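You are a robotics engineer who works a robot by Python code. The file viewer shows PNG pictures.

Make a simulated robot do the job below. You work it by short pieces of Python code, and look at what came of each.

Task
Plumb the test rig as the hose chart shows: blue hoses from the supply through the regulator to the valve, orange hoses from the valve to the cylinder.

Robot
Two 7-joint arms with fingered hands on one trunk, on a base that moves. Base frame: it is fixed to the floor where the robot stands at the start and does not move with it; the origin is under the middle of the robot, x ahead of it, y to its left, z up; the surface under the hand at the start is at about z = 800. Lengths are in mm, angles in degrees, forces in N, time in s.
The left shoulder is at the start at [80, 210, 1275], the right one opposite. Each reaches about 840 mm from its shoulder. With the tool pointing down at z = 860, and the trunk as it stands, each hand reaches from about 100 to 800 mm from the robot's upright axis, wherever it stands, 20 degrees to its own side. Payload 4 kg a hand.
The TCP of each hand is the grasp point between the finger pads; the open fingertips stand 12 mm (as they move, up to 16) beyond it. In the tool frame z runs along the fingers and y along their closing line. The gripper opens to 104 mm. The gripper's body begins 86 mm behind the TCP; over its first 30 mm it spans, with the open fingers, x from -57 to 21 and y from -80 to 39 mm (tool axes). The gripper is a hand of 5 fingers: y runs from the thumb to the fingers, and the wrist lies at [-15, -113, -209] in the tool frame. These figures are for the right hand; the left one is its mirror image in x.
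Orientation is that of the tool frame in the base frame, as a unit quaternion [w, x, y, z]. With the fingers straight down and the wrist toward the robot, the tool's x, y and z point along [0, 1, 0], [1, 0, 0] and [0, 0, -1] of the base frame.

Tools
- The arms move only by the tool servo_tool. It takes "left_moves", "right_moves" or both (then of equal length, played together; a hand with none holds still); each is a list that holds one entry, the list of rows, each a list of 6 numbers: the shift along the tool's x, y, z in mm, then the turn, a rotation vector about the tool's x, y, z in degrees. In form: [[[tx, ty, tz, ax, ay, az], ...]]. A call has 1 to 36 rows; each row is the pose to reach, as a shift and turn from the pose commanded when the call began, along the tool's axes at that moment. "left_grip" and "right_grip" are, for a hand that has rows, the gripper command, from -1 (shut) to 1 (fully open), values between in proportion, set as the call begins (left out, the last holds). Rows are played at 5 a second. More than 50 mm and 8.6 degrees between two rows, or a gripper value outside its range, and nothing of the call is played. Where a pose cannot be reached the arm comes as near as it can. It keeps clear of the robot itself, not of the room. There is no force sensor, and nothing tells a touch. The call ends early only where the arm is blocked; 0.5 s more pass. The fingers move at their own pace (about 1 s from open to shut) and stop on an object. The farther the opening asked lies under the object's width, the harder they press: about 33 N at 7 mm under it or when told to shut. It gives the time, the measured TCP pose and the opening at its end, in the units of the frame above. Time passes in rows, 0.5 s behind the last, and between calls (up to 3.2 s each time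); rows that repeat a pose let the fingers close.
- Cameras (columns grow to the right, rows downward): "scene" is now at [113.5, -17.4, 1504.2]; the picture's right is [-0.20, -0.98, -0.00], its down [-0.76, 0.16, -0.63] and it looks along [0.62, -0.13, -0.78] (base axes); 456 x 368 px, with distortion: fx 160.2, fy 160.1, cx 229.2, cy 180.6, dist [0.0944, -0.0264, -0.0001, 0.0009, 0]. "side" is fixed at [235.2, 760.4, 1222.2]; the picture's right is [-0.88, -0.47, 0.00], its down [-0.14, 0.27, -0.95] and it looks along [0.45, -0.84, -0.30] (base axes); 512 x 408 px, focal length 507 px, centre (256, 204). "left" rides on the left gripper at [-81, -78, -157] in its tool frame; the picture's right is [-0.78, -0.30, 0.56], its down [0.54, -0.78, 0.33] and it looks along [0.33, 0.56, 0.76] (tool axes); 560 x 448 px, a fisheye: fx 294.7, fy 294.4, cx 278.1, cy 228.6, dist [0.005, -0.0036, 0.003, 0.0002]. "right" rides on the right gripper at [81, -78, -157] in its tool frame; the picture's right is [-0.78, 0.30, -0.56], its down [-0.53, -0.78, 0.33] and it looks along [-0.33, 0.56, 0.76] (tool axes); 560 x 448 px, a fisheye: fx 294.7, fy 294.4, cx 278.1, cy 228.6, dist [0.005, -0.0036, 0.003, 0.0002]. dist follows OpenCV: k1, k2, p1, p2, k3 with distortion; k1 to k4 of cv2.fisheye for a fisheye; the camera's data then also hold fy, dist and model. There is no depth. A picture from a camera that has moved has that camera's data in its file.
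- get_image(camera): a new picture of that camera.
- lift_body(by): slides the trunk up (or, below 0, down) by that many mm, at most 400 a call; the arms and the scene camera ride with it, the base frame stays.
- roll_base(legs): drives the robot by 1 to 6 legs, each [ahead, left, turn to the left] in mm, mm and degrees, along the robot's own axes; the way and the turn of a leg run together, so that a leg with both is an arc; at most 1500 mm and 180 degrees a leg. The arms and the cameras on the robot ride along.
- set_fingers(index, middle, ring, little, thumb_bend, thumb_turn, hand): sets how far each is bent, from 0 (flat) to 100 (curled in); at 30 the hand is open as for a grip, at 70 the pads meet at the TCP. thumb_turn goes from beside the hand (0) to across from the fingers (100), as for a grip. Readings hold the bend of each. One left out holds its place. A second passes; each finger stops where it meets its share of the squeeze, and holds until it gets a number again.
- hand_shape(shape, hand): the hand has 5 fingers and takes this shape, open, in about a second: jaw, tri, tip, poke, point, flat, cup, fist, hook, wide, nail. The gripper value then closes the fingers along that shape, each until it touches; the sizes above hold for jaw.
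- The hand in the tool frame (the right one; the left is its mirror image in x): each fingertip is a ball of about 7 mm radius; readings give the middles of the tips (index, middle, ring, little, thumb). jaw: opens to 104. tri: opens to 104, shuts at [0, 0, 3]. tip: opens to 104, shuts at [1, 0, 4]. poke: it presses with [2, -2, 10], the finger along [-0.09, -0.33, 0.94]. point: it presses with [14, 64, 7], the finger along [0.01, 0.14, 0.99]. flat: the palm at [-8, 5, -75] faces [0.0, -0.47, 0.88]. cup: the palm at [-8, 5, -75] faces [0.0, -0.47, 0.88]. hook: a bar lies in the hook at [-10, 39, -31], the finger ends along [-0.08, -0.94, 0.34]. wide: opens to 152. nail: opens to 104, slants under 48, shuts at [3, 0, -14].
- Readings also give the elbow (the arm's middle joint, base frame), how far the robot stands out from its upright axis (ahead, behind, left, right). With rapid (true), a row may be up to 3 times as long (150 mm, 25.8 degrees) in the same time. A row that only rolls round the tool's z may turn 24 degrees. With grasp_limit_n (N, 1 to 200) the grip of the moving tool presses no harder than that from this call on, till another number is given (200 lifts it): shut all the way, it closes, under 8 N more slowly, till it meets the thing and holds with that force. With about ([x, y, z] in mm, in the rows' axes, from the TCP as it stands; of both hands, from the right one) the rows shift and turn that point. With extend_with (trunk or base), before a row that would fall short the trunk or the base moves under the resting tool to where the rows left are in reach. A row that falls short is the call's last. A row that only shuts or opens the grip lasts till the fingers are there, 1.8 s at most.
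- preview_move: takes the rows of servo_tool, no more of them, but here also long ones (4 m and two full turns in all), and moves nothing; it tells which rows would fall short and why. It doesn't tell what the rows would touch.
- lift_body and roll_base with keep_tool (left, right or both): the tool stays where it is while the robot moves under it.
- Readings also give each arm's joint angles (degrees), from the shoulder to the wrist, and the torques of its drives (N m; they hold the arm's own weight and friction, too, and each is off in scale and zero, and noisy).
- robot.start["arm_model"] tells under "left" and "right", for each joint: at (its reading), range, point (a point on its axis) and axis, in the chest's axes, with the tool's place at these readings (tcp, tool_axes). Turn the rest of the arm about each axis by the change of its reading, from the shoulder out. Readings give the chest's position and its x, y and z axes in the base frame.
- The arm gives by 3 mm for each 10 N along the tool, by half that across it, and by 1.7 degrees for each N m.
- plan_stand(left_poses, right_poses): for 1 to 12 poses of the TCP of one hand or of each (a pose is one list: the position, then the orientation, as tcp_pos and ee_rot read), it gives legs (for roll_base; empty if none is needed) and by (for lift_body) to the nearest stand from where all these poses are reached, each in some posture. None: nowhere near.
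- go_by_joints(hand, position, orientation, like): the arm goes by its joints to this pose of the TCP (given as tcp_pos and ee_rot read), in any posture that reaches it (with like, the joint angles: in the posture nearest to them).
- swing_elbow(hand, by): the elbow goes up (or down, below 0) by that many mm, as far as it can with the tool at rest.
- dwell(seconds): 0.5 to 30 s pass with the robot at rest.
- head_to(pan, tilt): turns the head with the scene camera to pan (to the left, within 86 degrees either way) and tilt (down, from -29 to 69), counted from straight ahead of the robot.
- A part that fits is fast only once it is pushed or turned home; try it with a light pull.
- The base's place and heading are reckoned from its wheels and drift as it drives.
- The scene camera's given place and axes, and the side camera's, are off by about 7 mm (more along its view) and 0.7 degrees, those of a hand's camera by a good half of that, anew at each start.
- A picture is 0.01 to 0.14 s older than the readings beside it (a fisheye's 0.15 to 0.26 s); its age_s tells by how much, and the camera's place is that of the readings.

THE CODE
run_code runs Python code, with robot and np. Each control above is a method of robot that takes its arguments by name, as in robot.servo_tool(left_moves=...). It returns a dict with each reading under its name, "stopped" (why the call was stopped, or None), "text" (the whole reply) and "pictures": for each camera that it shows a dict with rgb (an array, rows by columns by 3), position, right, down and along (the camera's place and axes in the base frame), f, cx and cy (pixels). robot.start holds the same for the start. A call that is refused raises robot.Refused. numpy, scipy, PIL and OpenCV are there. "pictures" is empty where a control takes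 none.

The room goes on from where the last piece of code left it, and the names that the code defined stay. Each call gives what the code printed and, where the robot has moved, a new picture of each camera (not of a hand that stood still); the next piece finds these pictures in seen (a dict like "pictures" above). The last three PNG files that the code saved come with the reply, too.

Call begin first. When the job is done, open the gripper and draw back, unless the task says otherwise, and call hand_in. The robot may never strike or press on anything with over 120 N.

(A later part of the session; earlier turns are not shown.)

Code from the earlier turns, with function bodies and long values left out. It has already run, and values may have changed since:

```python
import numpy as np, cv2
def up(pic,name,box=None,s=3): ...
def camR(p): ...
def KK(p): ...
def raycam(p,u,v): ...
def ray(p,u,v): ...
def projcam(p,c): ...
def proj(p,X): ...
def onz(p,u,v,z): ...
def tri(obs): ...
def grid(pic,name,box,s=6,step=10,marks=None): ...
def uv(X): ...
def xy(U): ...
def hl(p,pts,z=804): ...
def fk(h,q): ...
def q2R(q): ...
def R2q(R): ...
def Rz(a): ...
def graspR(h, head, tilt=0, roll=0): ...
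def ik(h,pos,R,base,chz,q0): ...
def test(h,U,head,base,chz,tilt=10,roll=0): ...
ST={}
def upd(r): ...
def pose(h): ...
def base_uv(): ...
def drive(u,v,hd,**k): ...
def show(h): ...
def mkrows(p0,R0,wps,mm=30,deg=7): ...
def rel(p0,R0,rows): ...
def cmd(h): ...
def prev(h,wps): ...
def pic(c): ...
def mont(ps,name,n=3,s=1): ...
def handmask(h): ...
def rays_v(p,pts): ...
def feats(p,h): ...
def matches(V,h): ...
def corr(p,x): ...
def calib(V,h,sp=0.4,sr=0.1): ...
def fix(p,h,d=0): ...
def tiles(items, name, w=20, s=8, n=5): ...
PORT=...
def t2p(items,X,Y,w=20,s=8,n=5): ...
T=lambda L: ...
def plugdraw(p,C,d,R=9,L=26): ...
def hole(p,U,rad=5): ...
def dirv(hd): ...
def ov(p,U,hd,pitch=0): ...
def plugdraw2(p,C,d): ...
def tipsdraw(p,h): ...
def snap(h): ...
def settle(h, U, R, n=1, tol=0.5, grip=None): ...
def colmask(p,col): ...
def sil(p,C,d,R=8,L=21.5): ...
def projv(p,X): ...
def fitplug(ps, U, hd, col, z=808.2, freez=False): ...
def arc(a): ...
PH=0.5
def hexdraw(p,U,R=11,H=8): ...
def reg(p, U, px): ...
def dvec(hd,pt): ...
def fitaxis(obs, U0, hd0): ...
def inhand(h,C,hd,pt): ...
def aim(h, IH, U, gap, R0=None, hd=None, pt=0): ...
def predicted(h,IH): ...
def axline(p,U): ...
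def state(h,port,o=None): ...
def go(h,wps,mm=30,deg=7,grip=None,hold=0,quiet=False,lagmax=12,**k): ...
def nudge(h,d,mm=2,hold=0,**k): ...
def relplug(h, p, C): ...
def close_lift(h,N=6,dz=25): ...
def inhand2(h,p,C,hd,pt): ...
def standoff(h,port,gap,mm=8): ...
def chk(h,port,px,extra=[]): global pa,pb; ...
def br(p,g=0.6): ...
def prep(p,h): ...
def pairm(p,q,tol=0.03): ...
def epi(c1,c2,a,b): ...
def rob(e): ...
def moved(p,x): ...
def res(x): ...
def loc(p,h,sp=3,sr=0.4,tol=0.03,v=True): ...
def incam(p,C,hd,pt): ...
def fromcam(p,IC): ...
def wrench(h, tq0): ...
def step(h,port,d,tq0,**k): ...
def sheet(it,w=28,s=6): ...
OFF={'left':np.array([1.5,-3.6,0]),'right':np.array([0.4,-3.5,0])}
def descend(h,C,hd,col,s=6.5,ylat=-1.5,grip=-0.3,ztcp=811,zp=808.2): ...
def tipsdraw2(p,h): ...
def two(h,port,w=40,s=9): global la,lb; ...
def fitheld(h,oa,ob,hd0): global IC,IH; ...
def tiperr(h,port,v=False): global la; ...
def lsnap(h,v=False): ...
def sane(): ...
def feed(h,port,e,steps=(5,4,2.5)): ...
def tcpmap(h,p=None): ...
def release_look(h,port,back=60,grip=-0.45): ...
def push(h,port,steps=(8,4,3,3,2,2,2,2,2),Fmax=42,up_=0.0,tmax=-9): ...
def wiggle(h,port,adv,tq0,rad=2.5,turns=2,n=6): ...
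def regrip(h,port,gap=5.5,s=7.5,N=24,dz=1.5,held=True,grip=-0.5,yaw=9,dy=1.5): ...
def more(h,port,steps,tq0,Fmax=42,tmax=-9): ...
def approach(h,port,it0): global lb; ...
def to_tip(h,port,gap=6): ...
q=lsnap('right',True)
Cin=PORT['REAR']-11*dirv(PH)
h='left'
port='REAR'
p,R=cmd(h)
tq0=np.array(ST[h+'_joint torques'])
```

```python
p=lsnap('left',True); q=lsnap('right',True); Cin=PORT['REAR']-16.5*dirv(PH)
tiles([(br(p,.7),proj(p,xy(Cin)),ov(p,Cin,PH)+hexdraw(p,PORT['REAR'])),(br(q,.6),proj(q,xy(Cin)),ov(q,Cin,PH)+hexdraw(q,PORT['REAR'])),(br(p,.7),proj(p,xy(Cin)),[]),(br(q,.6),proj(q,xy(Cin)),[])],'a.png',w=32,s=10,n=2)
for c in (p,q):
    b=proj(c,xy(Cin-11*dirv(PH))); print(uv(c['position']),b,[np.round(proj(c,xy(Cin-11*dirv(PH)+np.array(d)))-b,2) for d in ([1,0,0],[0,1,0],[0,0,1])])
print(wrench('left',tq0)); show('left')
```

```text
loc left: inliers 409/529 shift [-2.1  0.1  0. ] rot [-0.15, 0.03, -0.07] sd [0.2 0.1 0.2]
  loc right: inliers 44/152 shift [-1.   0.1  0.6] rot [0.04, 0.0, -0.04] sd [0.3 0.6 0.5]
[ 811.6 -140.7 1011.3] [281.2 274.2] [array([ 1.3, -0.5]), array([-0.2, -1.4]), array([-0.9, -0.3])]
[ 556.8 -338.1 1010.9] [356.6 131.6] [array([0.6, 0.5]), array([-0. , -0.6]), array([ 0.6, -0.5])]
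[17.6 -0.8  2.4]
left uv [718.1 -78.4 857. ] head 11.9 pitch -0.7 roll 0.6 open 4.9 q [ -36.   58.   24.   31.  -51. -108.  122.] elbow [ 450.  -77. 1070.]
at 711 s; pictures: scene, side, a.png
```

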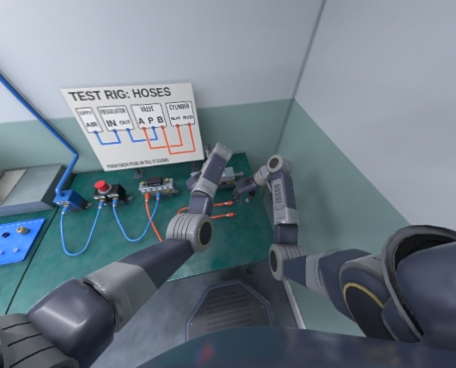

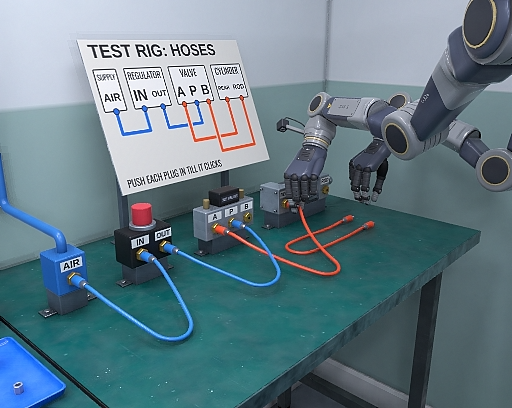

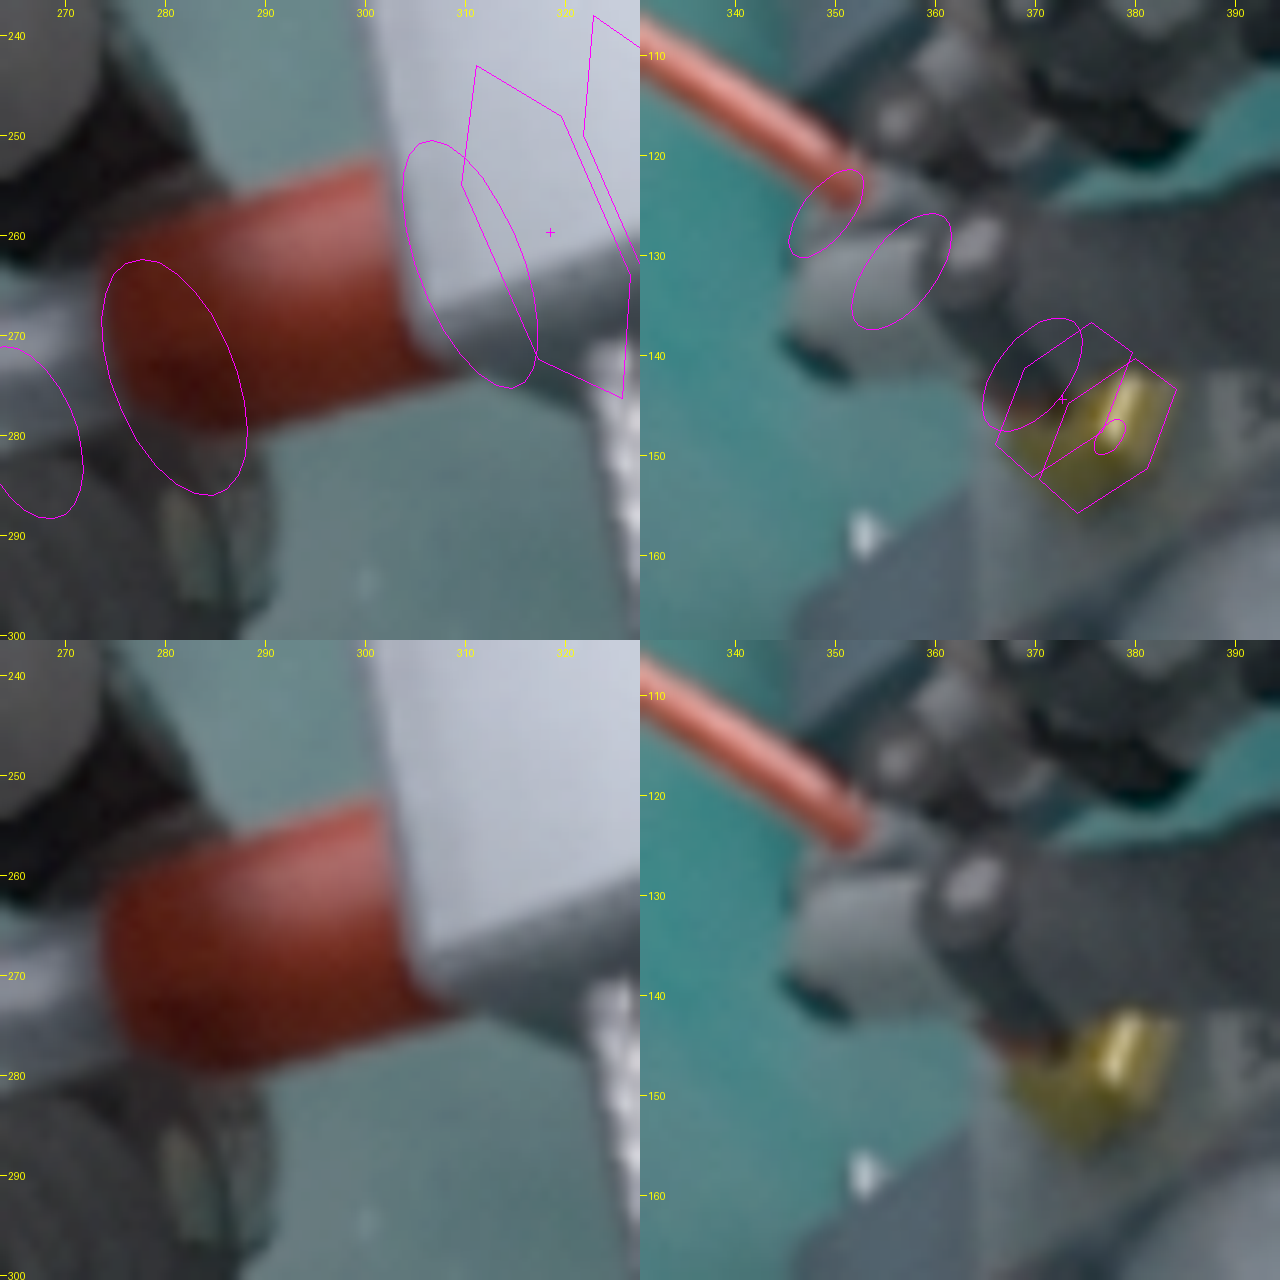

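```python
more(h,port,[[3,-0.8,0],[3,-0.5,0],[3,0,0],[3,0,0]],tq0,Fmax=33,tmax=-21)
```

```text
d [3, -0.8, 0] tcp-port [-26.   -2.1  -2.2] F [22.2 -0.7  0.8] lag [-9.8  0.1 -4.8] [[-0.6, 9.9, 3.9], [7.4, -2.5, -57.9], [6.5, -2.9, 0.4]]
d [3, -0.5, 0] tcp-port [-22.   -2.3  -3.6] F [18.9 -2.2  6.8] lag [-9.3  1.3 -6.2] [[-0.6, 9.9, 3.9], [7.4, -2.5, -57.9], [9.9, -2.0, -1.2]]
d [3, 0, 0] tcp-port [-20.3  -2.4  -4.1] F [21.5 -2.8  6. ] lag [-10.4   0.2  -7.4] [[-0.6, 9.9, 3.9], [7.4, -2.5, -57.9], [11.6, -0.6, -1.2]]
limit
at 715 s; pictures: scene, left, side, a.png
```

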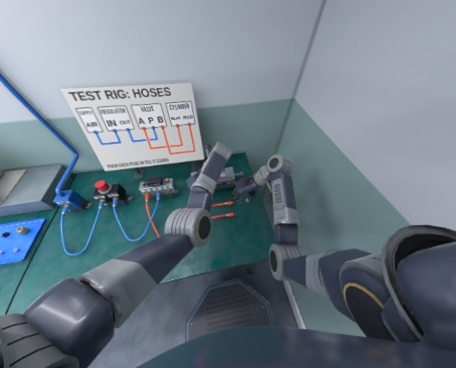

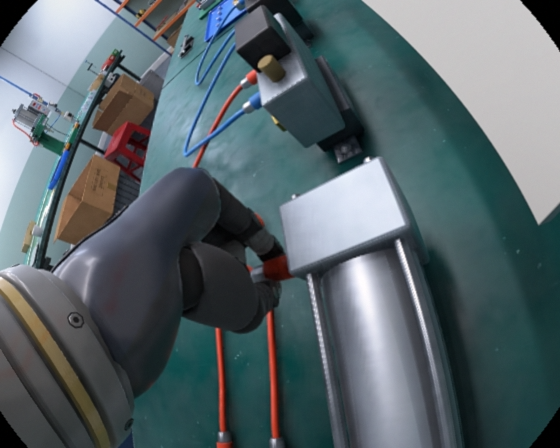

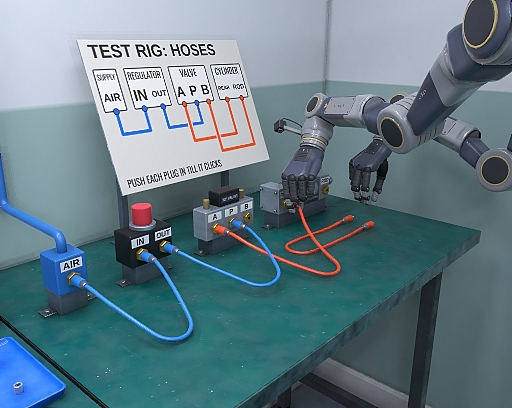

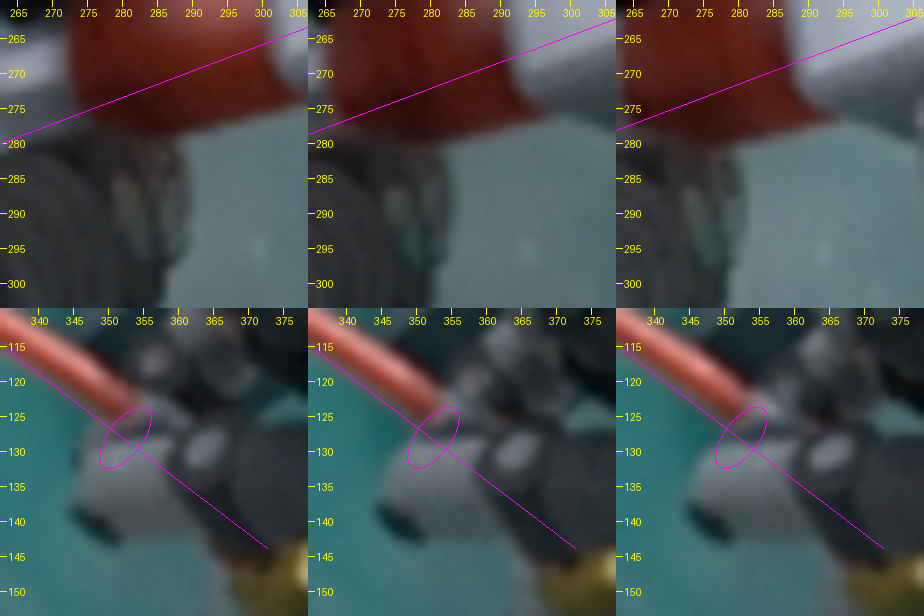

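```python
def lookport(h,port):
    o='right' if h=='left' else 'left'
    p=lsnap(h); q=lsnap(o); Cin=PORT[port]-11*dirv(PH)
    tiles([(br(p,.8),proj(p,xy(Cin)),ov(p,Cin,PH)+hexdraw(p,PORT[port])),(br(q,.7),proj(q,xy(Cin)),ov(q,Cin,PH)+hexdraw(q,PORT[port])),(br(p,.8),proj(p,xy(Cin)),[]),(br(q,.7),proj(q,xy(Cin)),[])],'a.png',w=32,s=10,n=2)
p=release_look('left','REAR',66,grip=-0.5); lookport('left','REAR'); show('left')
```

```text
loc left: inliers 664/873 shift [-0.3  2.9  0.1] rot [-0.1, -0.03, 0.02] sd [0.1 0.1 0.1]
left uv [680.  -74.2 861.3] head 0.4 pitch -0.1 roll 0.1 open 26.4 q [ -44.   44.   23.   56.  -52. -111.  106.] elbow [ 393.  -68. 1015.]
at 723 s; pictures: scene, left, side, a.png
```

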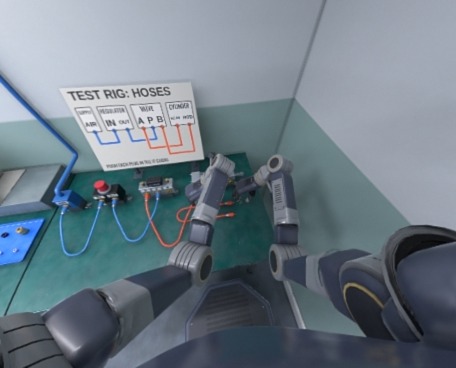

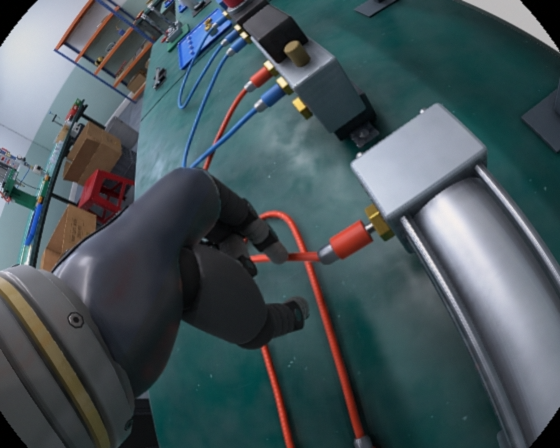

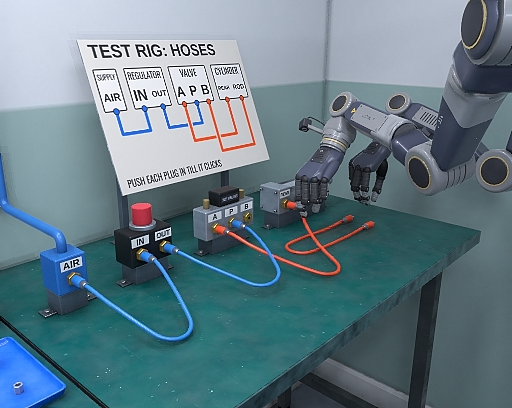

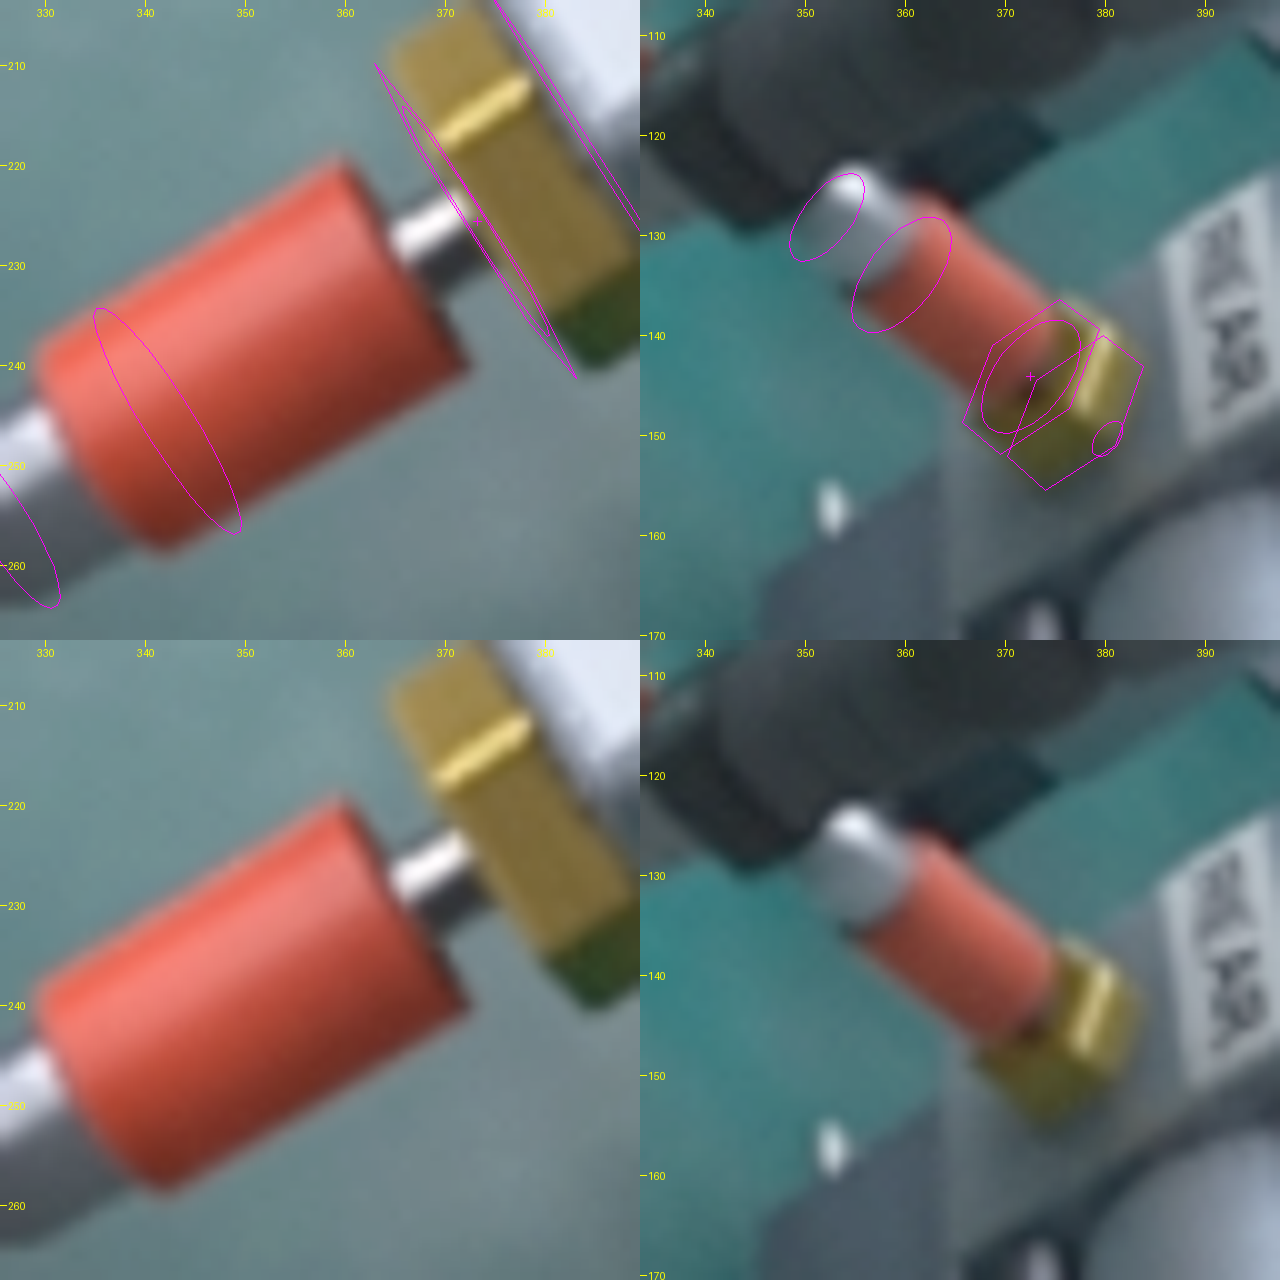

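```python
from scipy.ndimage import map_coordinates
def tail(p,port,col='orange',s=-20):
    m=colmask(p,col).astype(float); P=PORT[port]; d=dirv(PH); n=np.array([-d[1],d[0],0])
    def run(pts,i0):
        px=np.array([proj(p,xy(U)) for U in pts]); w=map_coordinates(m,[px[:,1],px[:,0]],order=1)>0.5
        if not w[i0]: return None
        a=i0
        while a>0 and w[a-1]: a-=1
        b=i0
        while b<len(w)-1 and w[b+1]: b+=1
        return a,b
    vs=np.arange(-16,16.01,0.1); r=run([P+s*d+v*n for v in vs],160)
    if r is None: return None
    c=(vs[r[0]]+vs[r[1]])/2; wd=vs[r[1]]-vs[r[0]]
    ss=np.arange(-40,-10,0.1); r2=run([P+x*d+c*n for x in ss],int((s+40)*10))
    return c,wd,ss[r2[0]]
p=lsnap('left'); print(tail(p,'REAR'))
def pinch(h,port,gap=5.5,yaw=8,dy=0,dz=3.5,s=16.5,g=-0.92,N=200):
    sg=1 if h=='left' else -1
    p,R=cmd(h); go(h,[(np.r_[uv(p)[:2],PORT[port][2]+25],R),(PORT[port]+[-gap-11-s,0,25]-OFF[h],graspR(h,PH+sg*yaw))],mm=10,quiet=True)
    want=PORT[port]+np.array([-gap-11-s,dy*sg,dz]); t,p=tcpmap(h)
    go(h,[(uv(cmd(h)[0])+want-t,graspR(h,PH+sg*yaw))],mm=6,deg=4,quiet=True); t,p=tcpmap(h); print('err',t-want,'tail',tail(p,port))
    if np.abs(t-want).max()>1.0: nudge(h,(want-t)*0.6); t,p=tcpmap(h); print('err',t-want)
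    nudge(h,[0,0,0],hold=5,grip=g,grasp_limit_n=N); t,p=tcpmap(h); print([ST[h+'_fingertips'][i] for i in (0,1,4)],ST[h+'_opening'],'tcp-port',t-PORT[port],'tail',tail(p,port))
    tiles([(br(p,.75),proj(p,xy(PORT[port]-[26,0,0])),[axline(p,PORT[port])])],'a.png',w=36,s=9)
    return np.array(ST[h+'_joint torques'])
tq0=pinch('left','REAR')
```

```text
(np.float64(0.7999999999999394), np.float64(16.599999999999937), np.float64(-28.599999999999838))
err [0.9 1.  0.7] tail (np.float64(0.8999999999999391), np.float64(15.599999999999943), np.float64(-30.499999999999865))
[[-0.9, 9.0, 4.6], [7.4, -3.2, -55.5], [0.8, -12.3, 3.3]] 4.9 tcp-port [-31.8   0.5   3.5] tail (np.float64(-0.40000000000005453), np.float64(15.399999999999947), np.float64(-30.09999999999986))
at 730 s; pictures: scene, left, side, a.png
```

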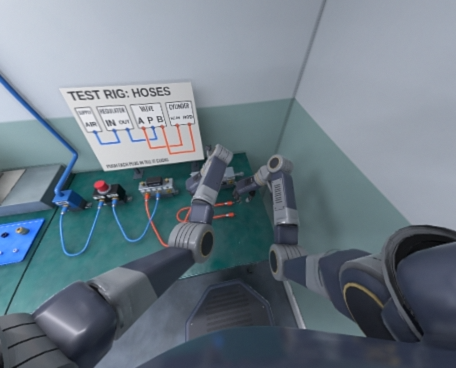

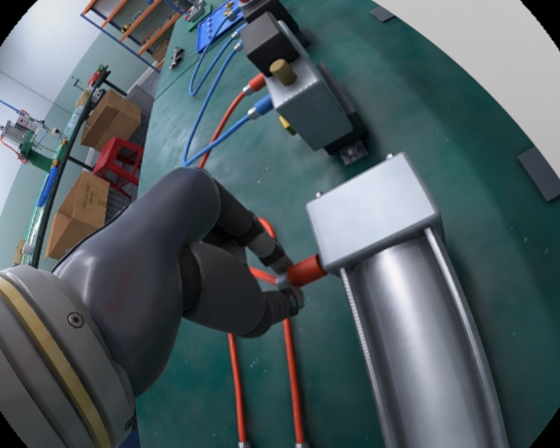

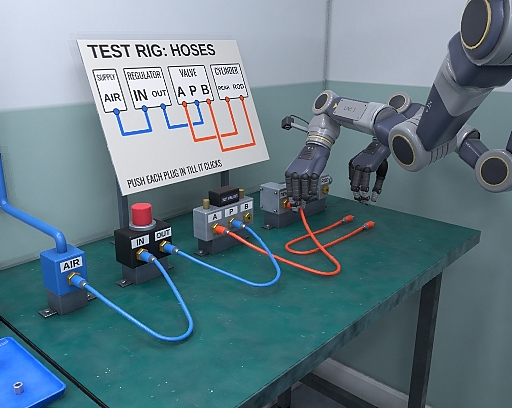

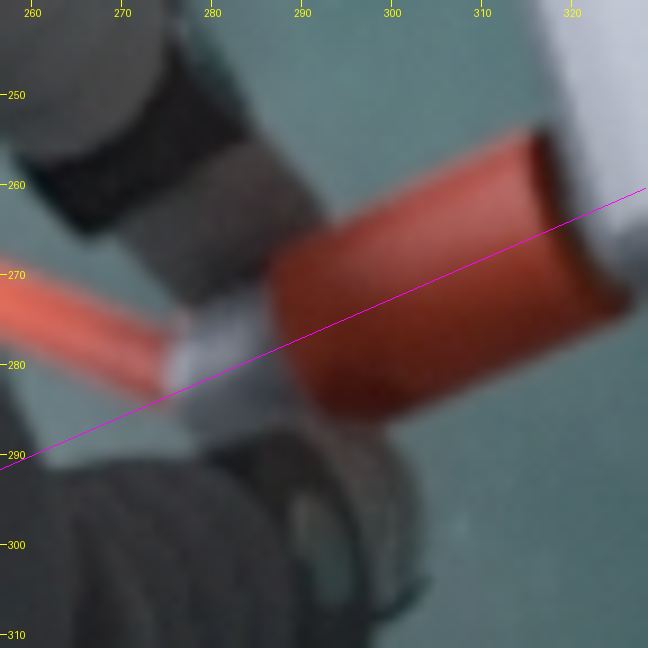

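```python
def push2(h,port,tq0,n=8,Fmax=28,z=3.0,c0=0.6,col='orange',first=5,du=3,tmax=-19,shome=-26):
    it=[]; d=[first,0,0.6]
    for k in range(n):
        nudge(h,d,mm=3); t,p=tcpmap(h); F=wrench(h,tq0); r=tail(p,port,col); t=t-PORT[port]
        print('d',np.round(d,1),'t',t,'F',F,'tail',None if r is None else np.round(r,1),[ST[h+'_fingertips'][i] for i in (0,4)])
        it.append((br(p,.75),proj(p,xy(PORT[port]-[26,0,0])),[axline(p,PORT[port])]))
        if r is None or r[2]>shome or t[0]>tmax or ST[h+'_opening']<1: print('end'); break
        e=r[0]-c0
        d=[du if (F[0]<Fmax and abs(e)<1.5) else (0 if F[0]<Fmax+4 else -1.5),float(np.clip(-1.3*e,-2.5,2.5)),float(np.clip((z-t[2])*0.8+0.3,-1.5,1.8))]
    tiles(it[-8:],'a.png',w=26,s=6,n=4)
push2('left','REAR',tq0)
```

```text
d [5.  0.  0.6] t [-29.6   0.4   3.5] F [ 5.2 -0.4  1. ] tail [ -0.3  15.2 -29.9] [[-0.6, 9.5, 4.4], [1.7, -12.5, 3.0]]
d [ 3.   1.2 -0.1] t [-28.3   0.9   3.3] F [ 7.5 -0.7  2.3] tail [  0.2  15.3 -29.8] [[-0.6, 9.5, 4.4], [3.1, -12.5, 2.9]]
d [3.  0.5 0.1] t [-24.1   2.4   2.7] F [4.1 0.1 1.7] tail [  1.7  16.3 -29.7] [[-0.6, 9.5, 4.4], [2.3, -14.0, 3.6]]
d [ 3.  -1.5  0.5] t [-22.6   0.8   4.2] F [ 7.2 -1.   2. ] tail [  1.5  15.8 -30.5] [[-1.1, 11.9, 5.7], [2.3, -13.3, 4.0]]
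d [ 3.  -1.2 -0.7] t [-16.6  -0.6   3.3] F [ 3.  -1.8  2.8] tail [  1.2  15.4 -30.1] [[-0.9, 10.4, 5.2], [1.5, -12.7, 2.9]]
end
at 737 s; pictures: scene, left, side, a.png
```

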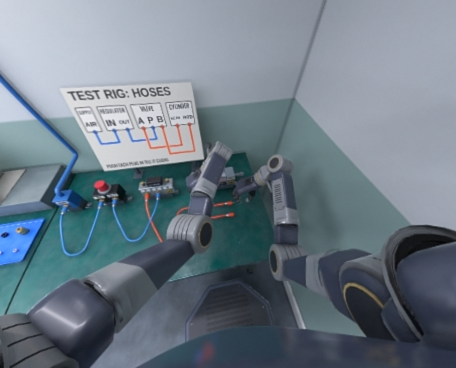

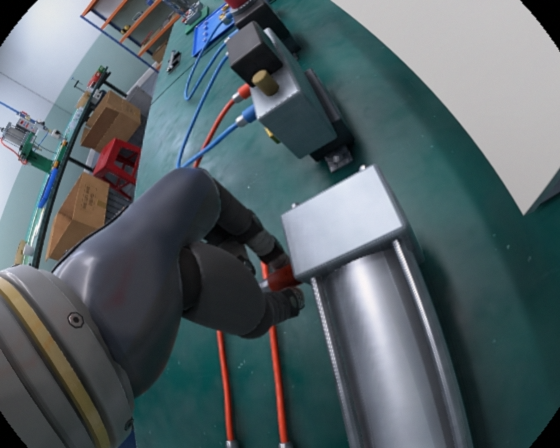

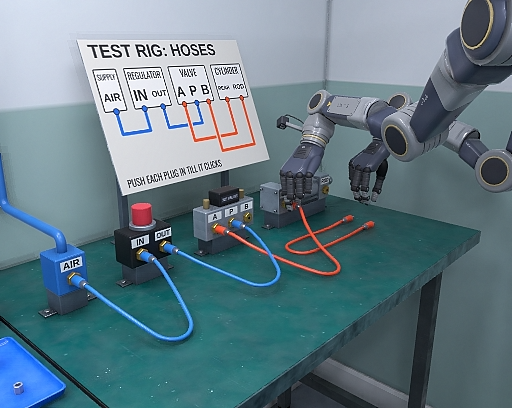

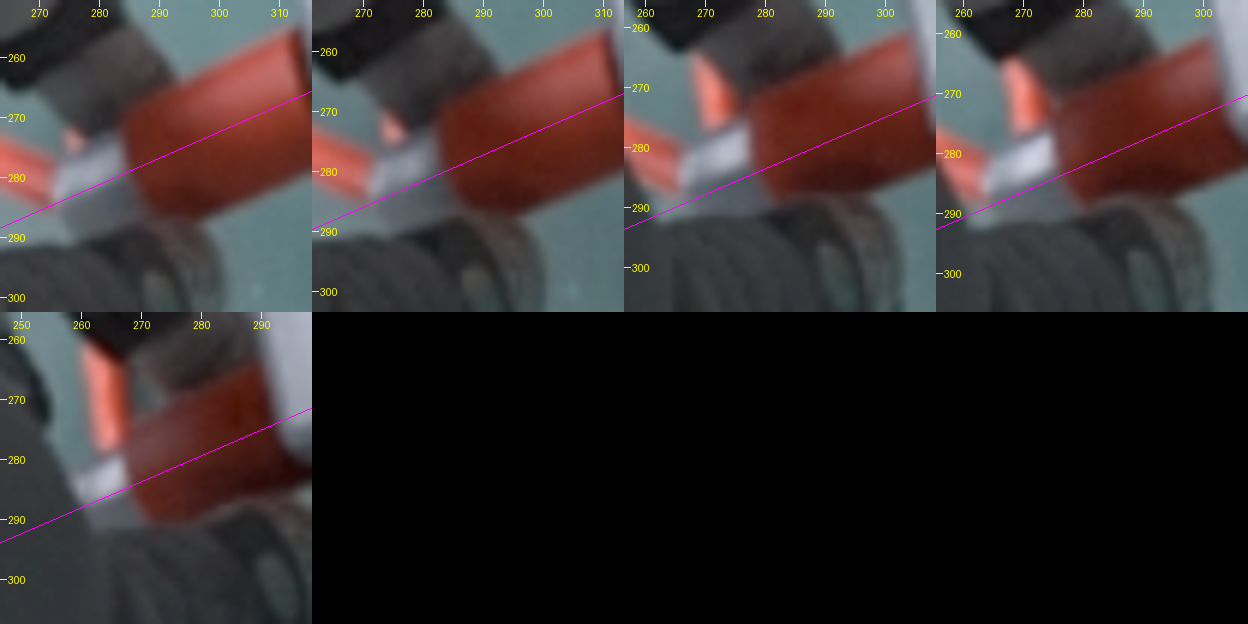

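```python
nudge('left',[0,0,0],hold=3,grip=-0.5); nudge('left',[-14,0,0],mm=5)
tq0=pinch('left','REAR',g=-1,N=27,dz=3.0,yaw=6,dy=0.3)
push2('left','REAR',tq0,n=5,z=2.8,du=3.5)
```

```text
err [0.2 0.8 0.1] tail (np.float64(-5.684341886080802e-14), np.float64(15.599999999999945), np.float64(-29.599999999999852))
[[-1.0, 7.6, 4.2], [8.5, -1.7, -57.9], [1.3, -8.8, 3.7]] 0.3 tcp-port [-32.8   1.2   2.1] tail (np.float64(2.0999999999999357), np.float64(15.799999999999944), np.float64(-31.299999999999876))
d [5.  0.  0.6] t [-31.    1.3   1.1] F [6.2 0.4 0.1] tail [  1.9  15.5 -30.7] [[-1.0, 7.6, 4.2], [3.2, -9.0, 2.2]]
end
at 748 s; pictures: scene, left, side, a.png
```

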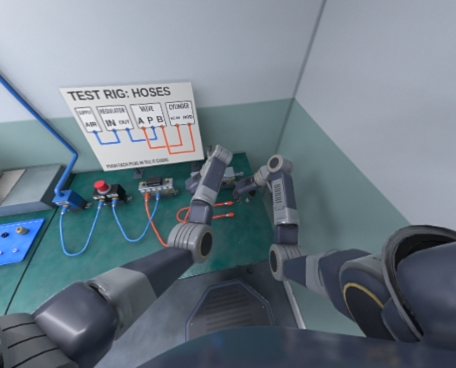

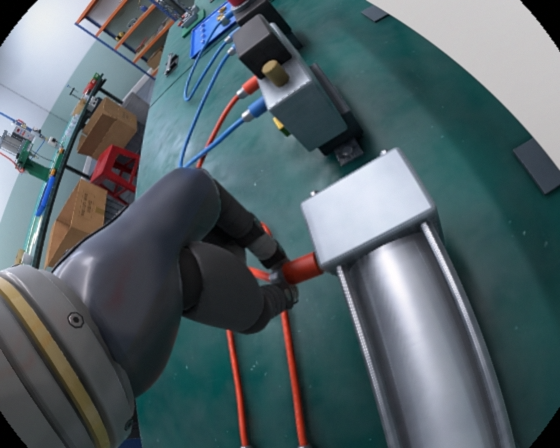

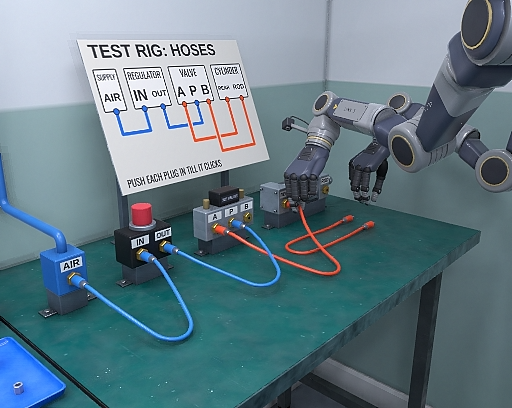

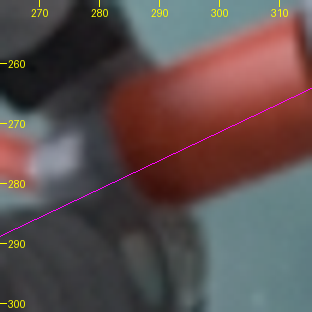

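```python
nudge('left',[-4,0,0],mm=4); nudge('left',[0,0,0],hold=3,grip=-0.5); nudge('left',[-3,0,0],mm=5)
tq0=pinch('left','REAR',g=-1,N=22,dz=5.5,yaw=6,dy=0.0)
```

```text
err [-0.6 -0.7  0.3] tail (np.float64(1.0499999999999394), np.float64(15.499999999999945), np.float64(-30.299999999999862))
[[-0.9, 8.2, 3.6], [8.3, -1.9, -58.2], [0.5, -10.8, 2.5]] 3.6 tcp-port [-33.7  -0.1   5.9] tail (np.float64(-0.9000000000000528), np.float64(15.599999999999946), np.float64(-29.599999999999852))
at 758 s; pictures: scene, left, side, a.png
```

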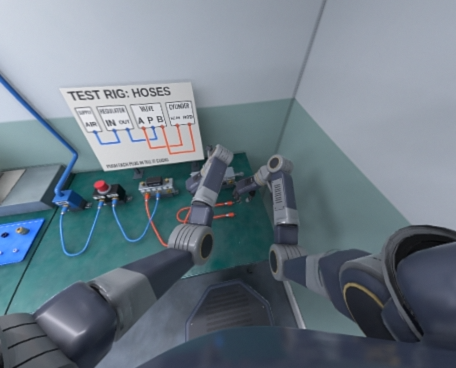

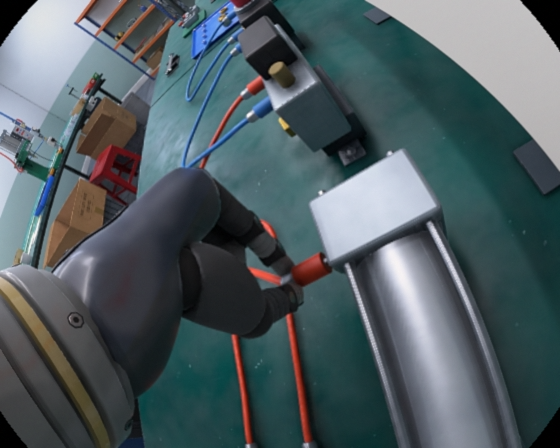

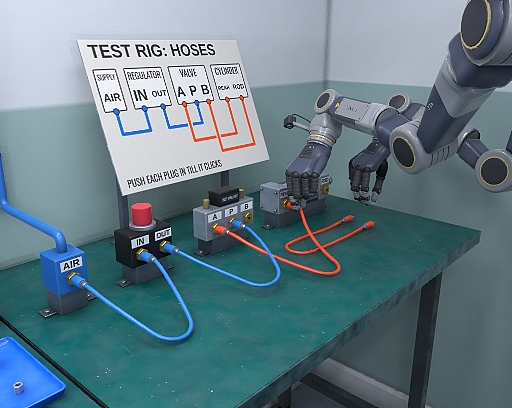

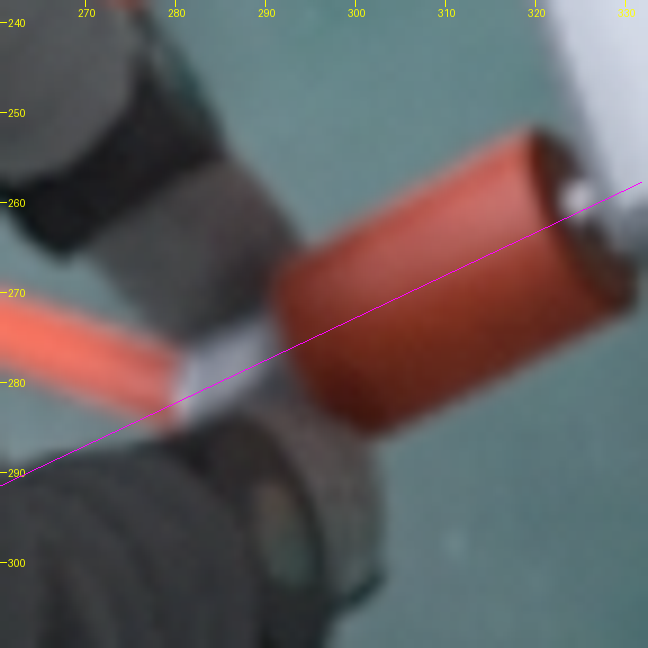

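```python
def push2(h,port,tq0,n=8,Fmax=28,z=3.0,c0=0.6,col='orange',first=[5,0,0.3],du=3,tmax=-20,shome=-26.3):
    it=[]; d=first
    for k in range(n):
        nudge(h,d,mm=3); t,p=tcpmap(h); F=wrench(h,tq0); r=tail(p,port,col); t=t-PORT[port]
        print('d',np.round(d,1),'t',t,'F',F,'tail',None if r is None else np.round(r,1),[ST[h+'_fingertips'][i] for i in (0,4)],ST[h+'_opening'])
        it.append((br(p,.75),proj(p,xy(PORT[port]-[26,0,0])),[axline(p,PORT[port])]))
        if r is None or r[2]>shome or t[0]>tmax: print('end'); break
        e=r[0]-c0
        d=[du if (F[0]<Fmax and abs(e)<1.6) else (0 if F[0]<Fmax+4 else -1.5),float(np.clip(-1.1*e,-2.5,1.5)),float(np.clip((z-t[2])*0.8+0.3,-1.2,1.8))]
    tiles(it[-8:],'a.png',w=26,s=6,n=4)
push2('left','REAR',tq0,n=6,z=4.2,du=3.5,first=[6,0.6,-0.3])
```

```text
d [ 6.   0.6 -0.3] t [-31.    0.4   5.3] F [ 8.8  0.2 -0.4] tail [ -0.4  15.4 -29.2] [[-1.0, 9.2, 5.1], [2.2, -11.4, 2.2]] 3.1
d [ 3.5  1.1 -0.6] t [-28.8   1.5   5.1] F [12.1  0.5 -0.2] tail [  0.3  15.3 -29.4] [[-1.0, 9.2, 5.1], [3.8, -9.6, 1.4]] 3.0
d [ 3.5  0.3 -0.4] t [-27.8   1.4   4.1] F [16.3  0.4 -0.9] tail [  0.4  15.6 -28.5] [[-1.0, 9.2, 5.1], [4.6, -10.1, 2.6]] 2.4
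d [3.5 0.2 0.3] t [-27.3   1.4   5.3] F [22.5 -0.3 -1.1] tail [  1.4  15.5 -29.8] [[-0.9, 9.3, 4.8], [4.9, -8.9, 1.1]] 2.1
d [ 3.5 -0.9 -0.6] t [-25.9   1.2   3.9] F [26.9 -0.3 -3.6] tail [  1.6  16.1 -28.2] [[-0.9, 9.3, 4.8], [6.2, -7.7, 0.1]] 2.0
d [ 3.5 -1.2  0.5] t [-25.2   0.4   4.2] F [31.3 -2.6 -1.3] tail [  1.7  16.  -28.3] [[0.5, 10.6, 4.7], [6.0, -6.9, 0.8]] 1.6
at 765 s; pictures: scene, left, side, a.png
```

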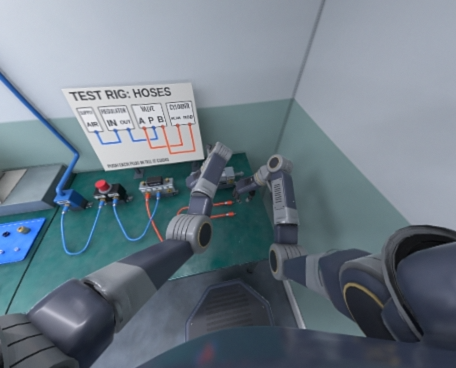

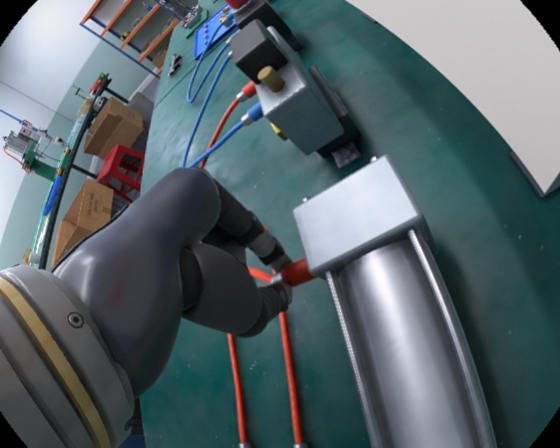

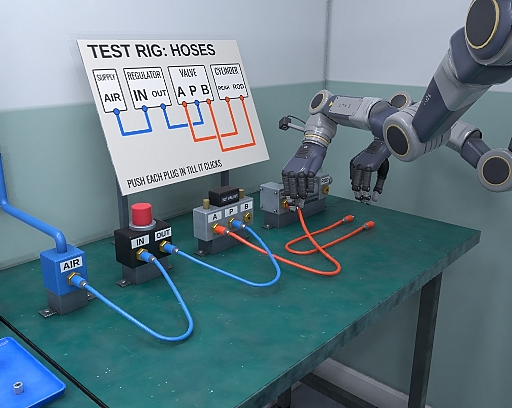

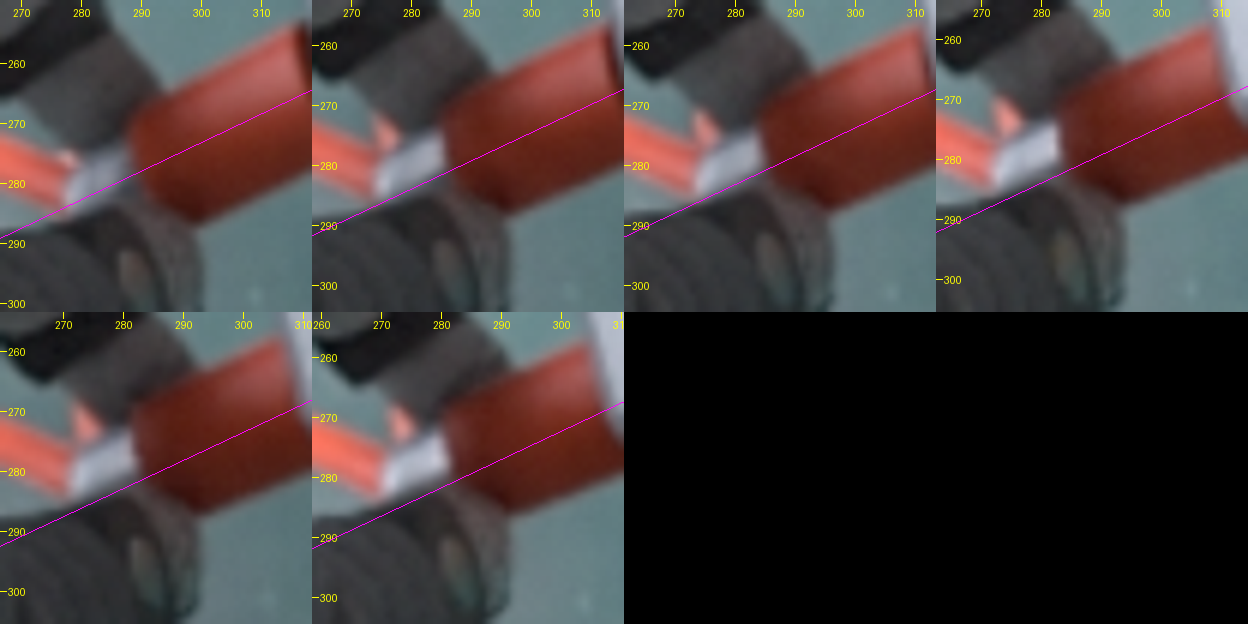

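```python
def rock(h,port,tq0,steps,col='orange',shome=-26.3):
    it=[]
    for d in steps:
        nudge(h,d,mm=3); t,p=tcpmap(h); F=wrench(h,tq0); r=tail(p,port,col); t=t-PORT[port]
        print('d',np.round(d,1),'t',t,'F',F,'tail',None if r is None else np.round(r,1),[ST[h+'_fingertips'][i] for i in (0,4)],ST[h+'_opening'])
        it.append((br(p,.75),proj(p,xy(PORT[port]-[26,0,0])),[axline(p,PORT[port])]))
        if r is None or r[2]>shome or t[0]>-20: print('end'); break
    q=lsnap('right' if h=='left' else 'left'); it.append((br(q,.65),proj(q,xy(PORT[port]-[20,0,0])),[axline(q,PORT[port])]))
    tiles(it[-6:],'a.png',w=26,s=8,n=3)
rock('left','REAR',tq0,[[-1,-2,0],[0,-1.5,1.5],[0,0,2]])
```

```text
d [-1 -2  0] t [-25.3  -0.3   4.4] F [30.1 -3.3 -1.5] tail [  1.6  16.2 -28.5] [[0.2, 11.8, 6.6], [6.0, -6.9, 0.8]] 1.5
d [ 0.  -1.5  1.5] t [-22.2  -2.3   6.2] F [25.6 -3.7 -1.3] tail [  1.2  15.8 -25.6] [[0.2, 11.8, 6.6], [5.9, -6.2, 0.7]] 1.5
end
at 768 s; pictures: scene, left, side, a.png
```

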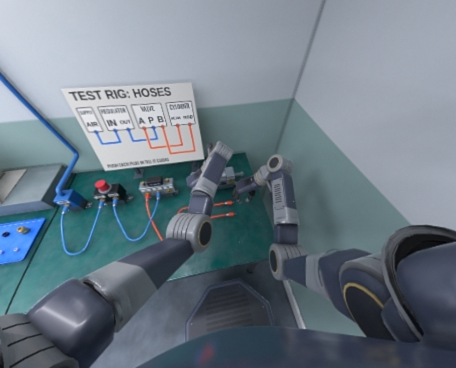

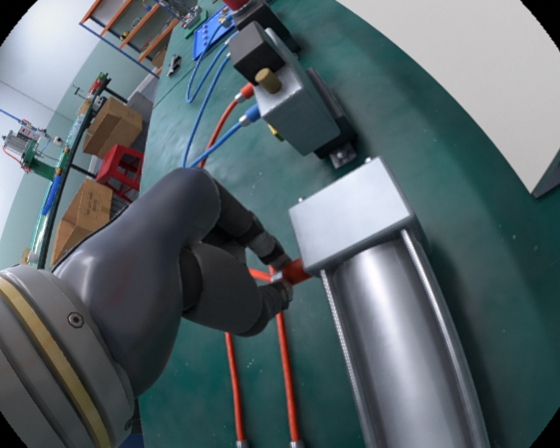

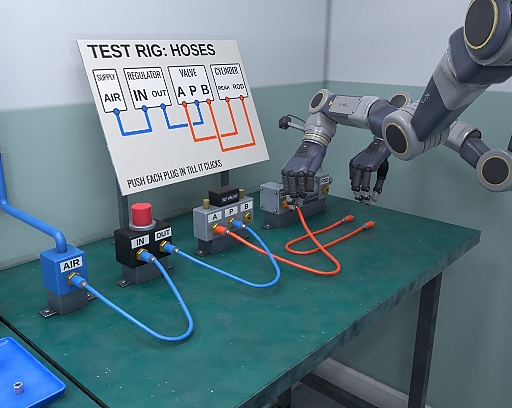

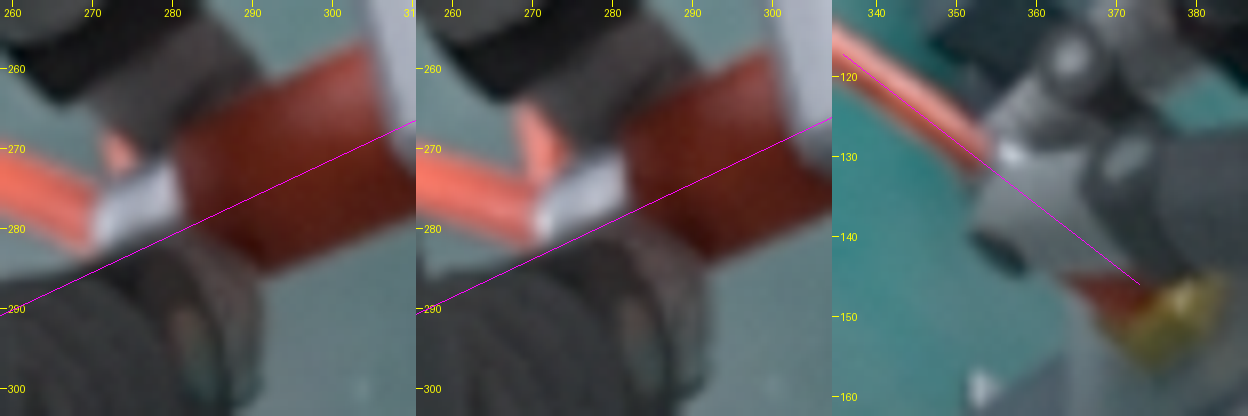

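```python
rock('left','REAR',tq0,[[1.5,-0.5,-0.5]])
nudge('left',[-3,2,0],mm=3)
p=release_look('left','REAR',66,grip=-0.5); lookport('left','REAR'); print(tail(p,'REAR',s=-14))
```

```text
d [ 1.5 -0.5 -0.5] t [-22.2  -2.3   5.3] F [26.9 -4.  -1.8] tail [  1.   15.7 -25. ] [[0.2, 11.8, 6.6], [5.9, -6.2, 0.7]] 1.7
end
  loc left: inliers 690/892 shift [0.6 0.4 0.4] rot [-0.09, -0.06, 0.15] sd [0.1 0.1 0.1]
(np.float64(0.04999999999994209), np.float64(16.49999999999994), np.float64(-23.599999999999767))
at 776 s; pictures: scene, left, side, a.png
```

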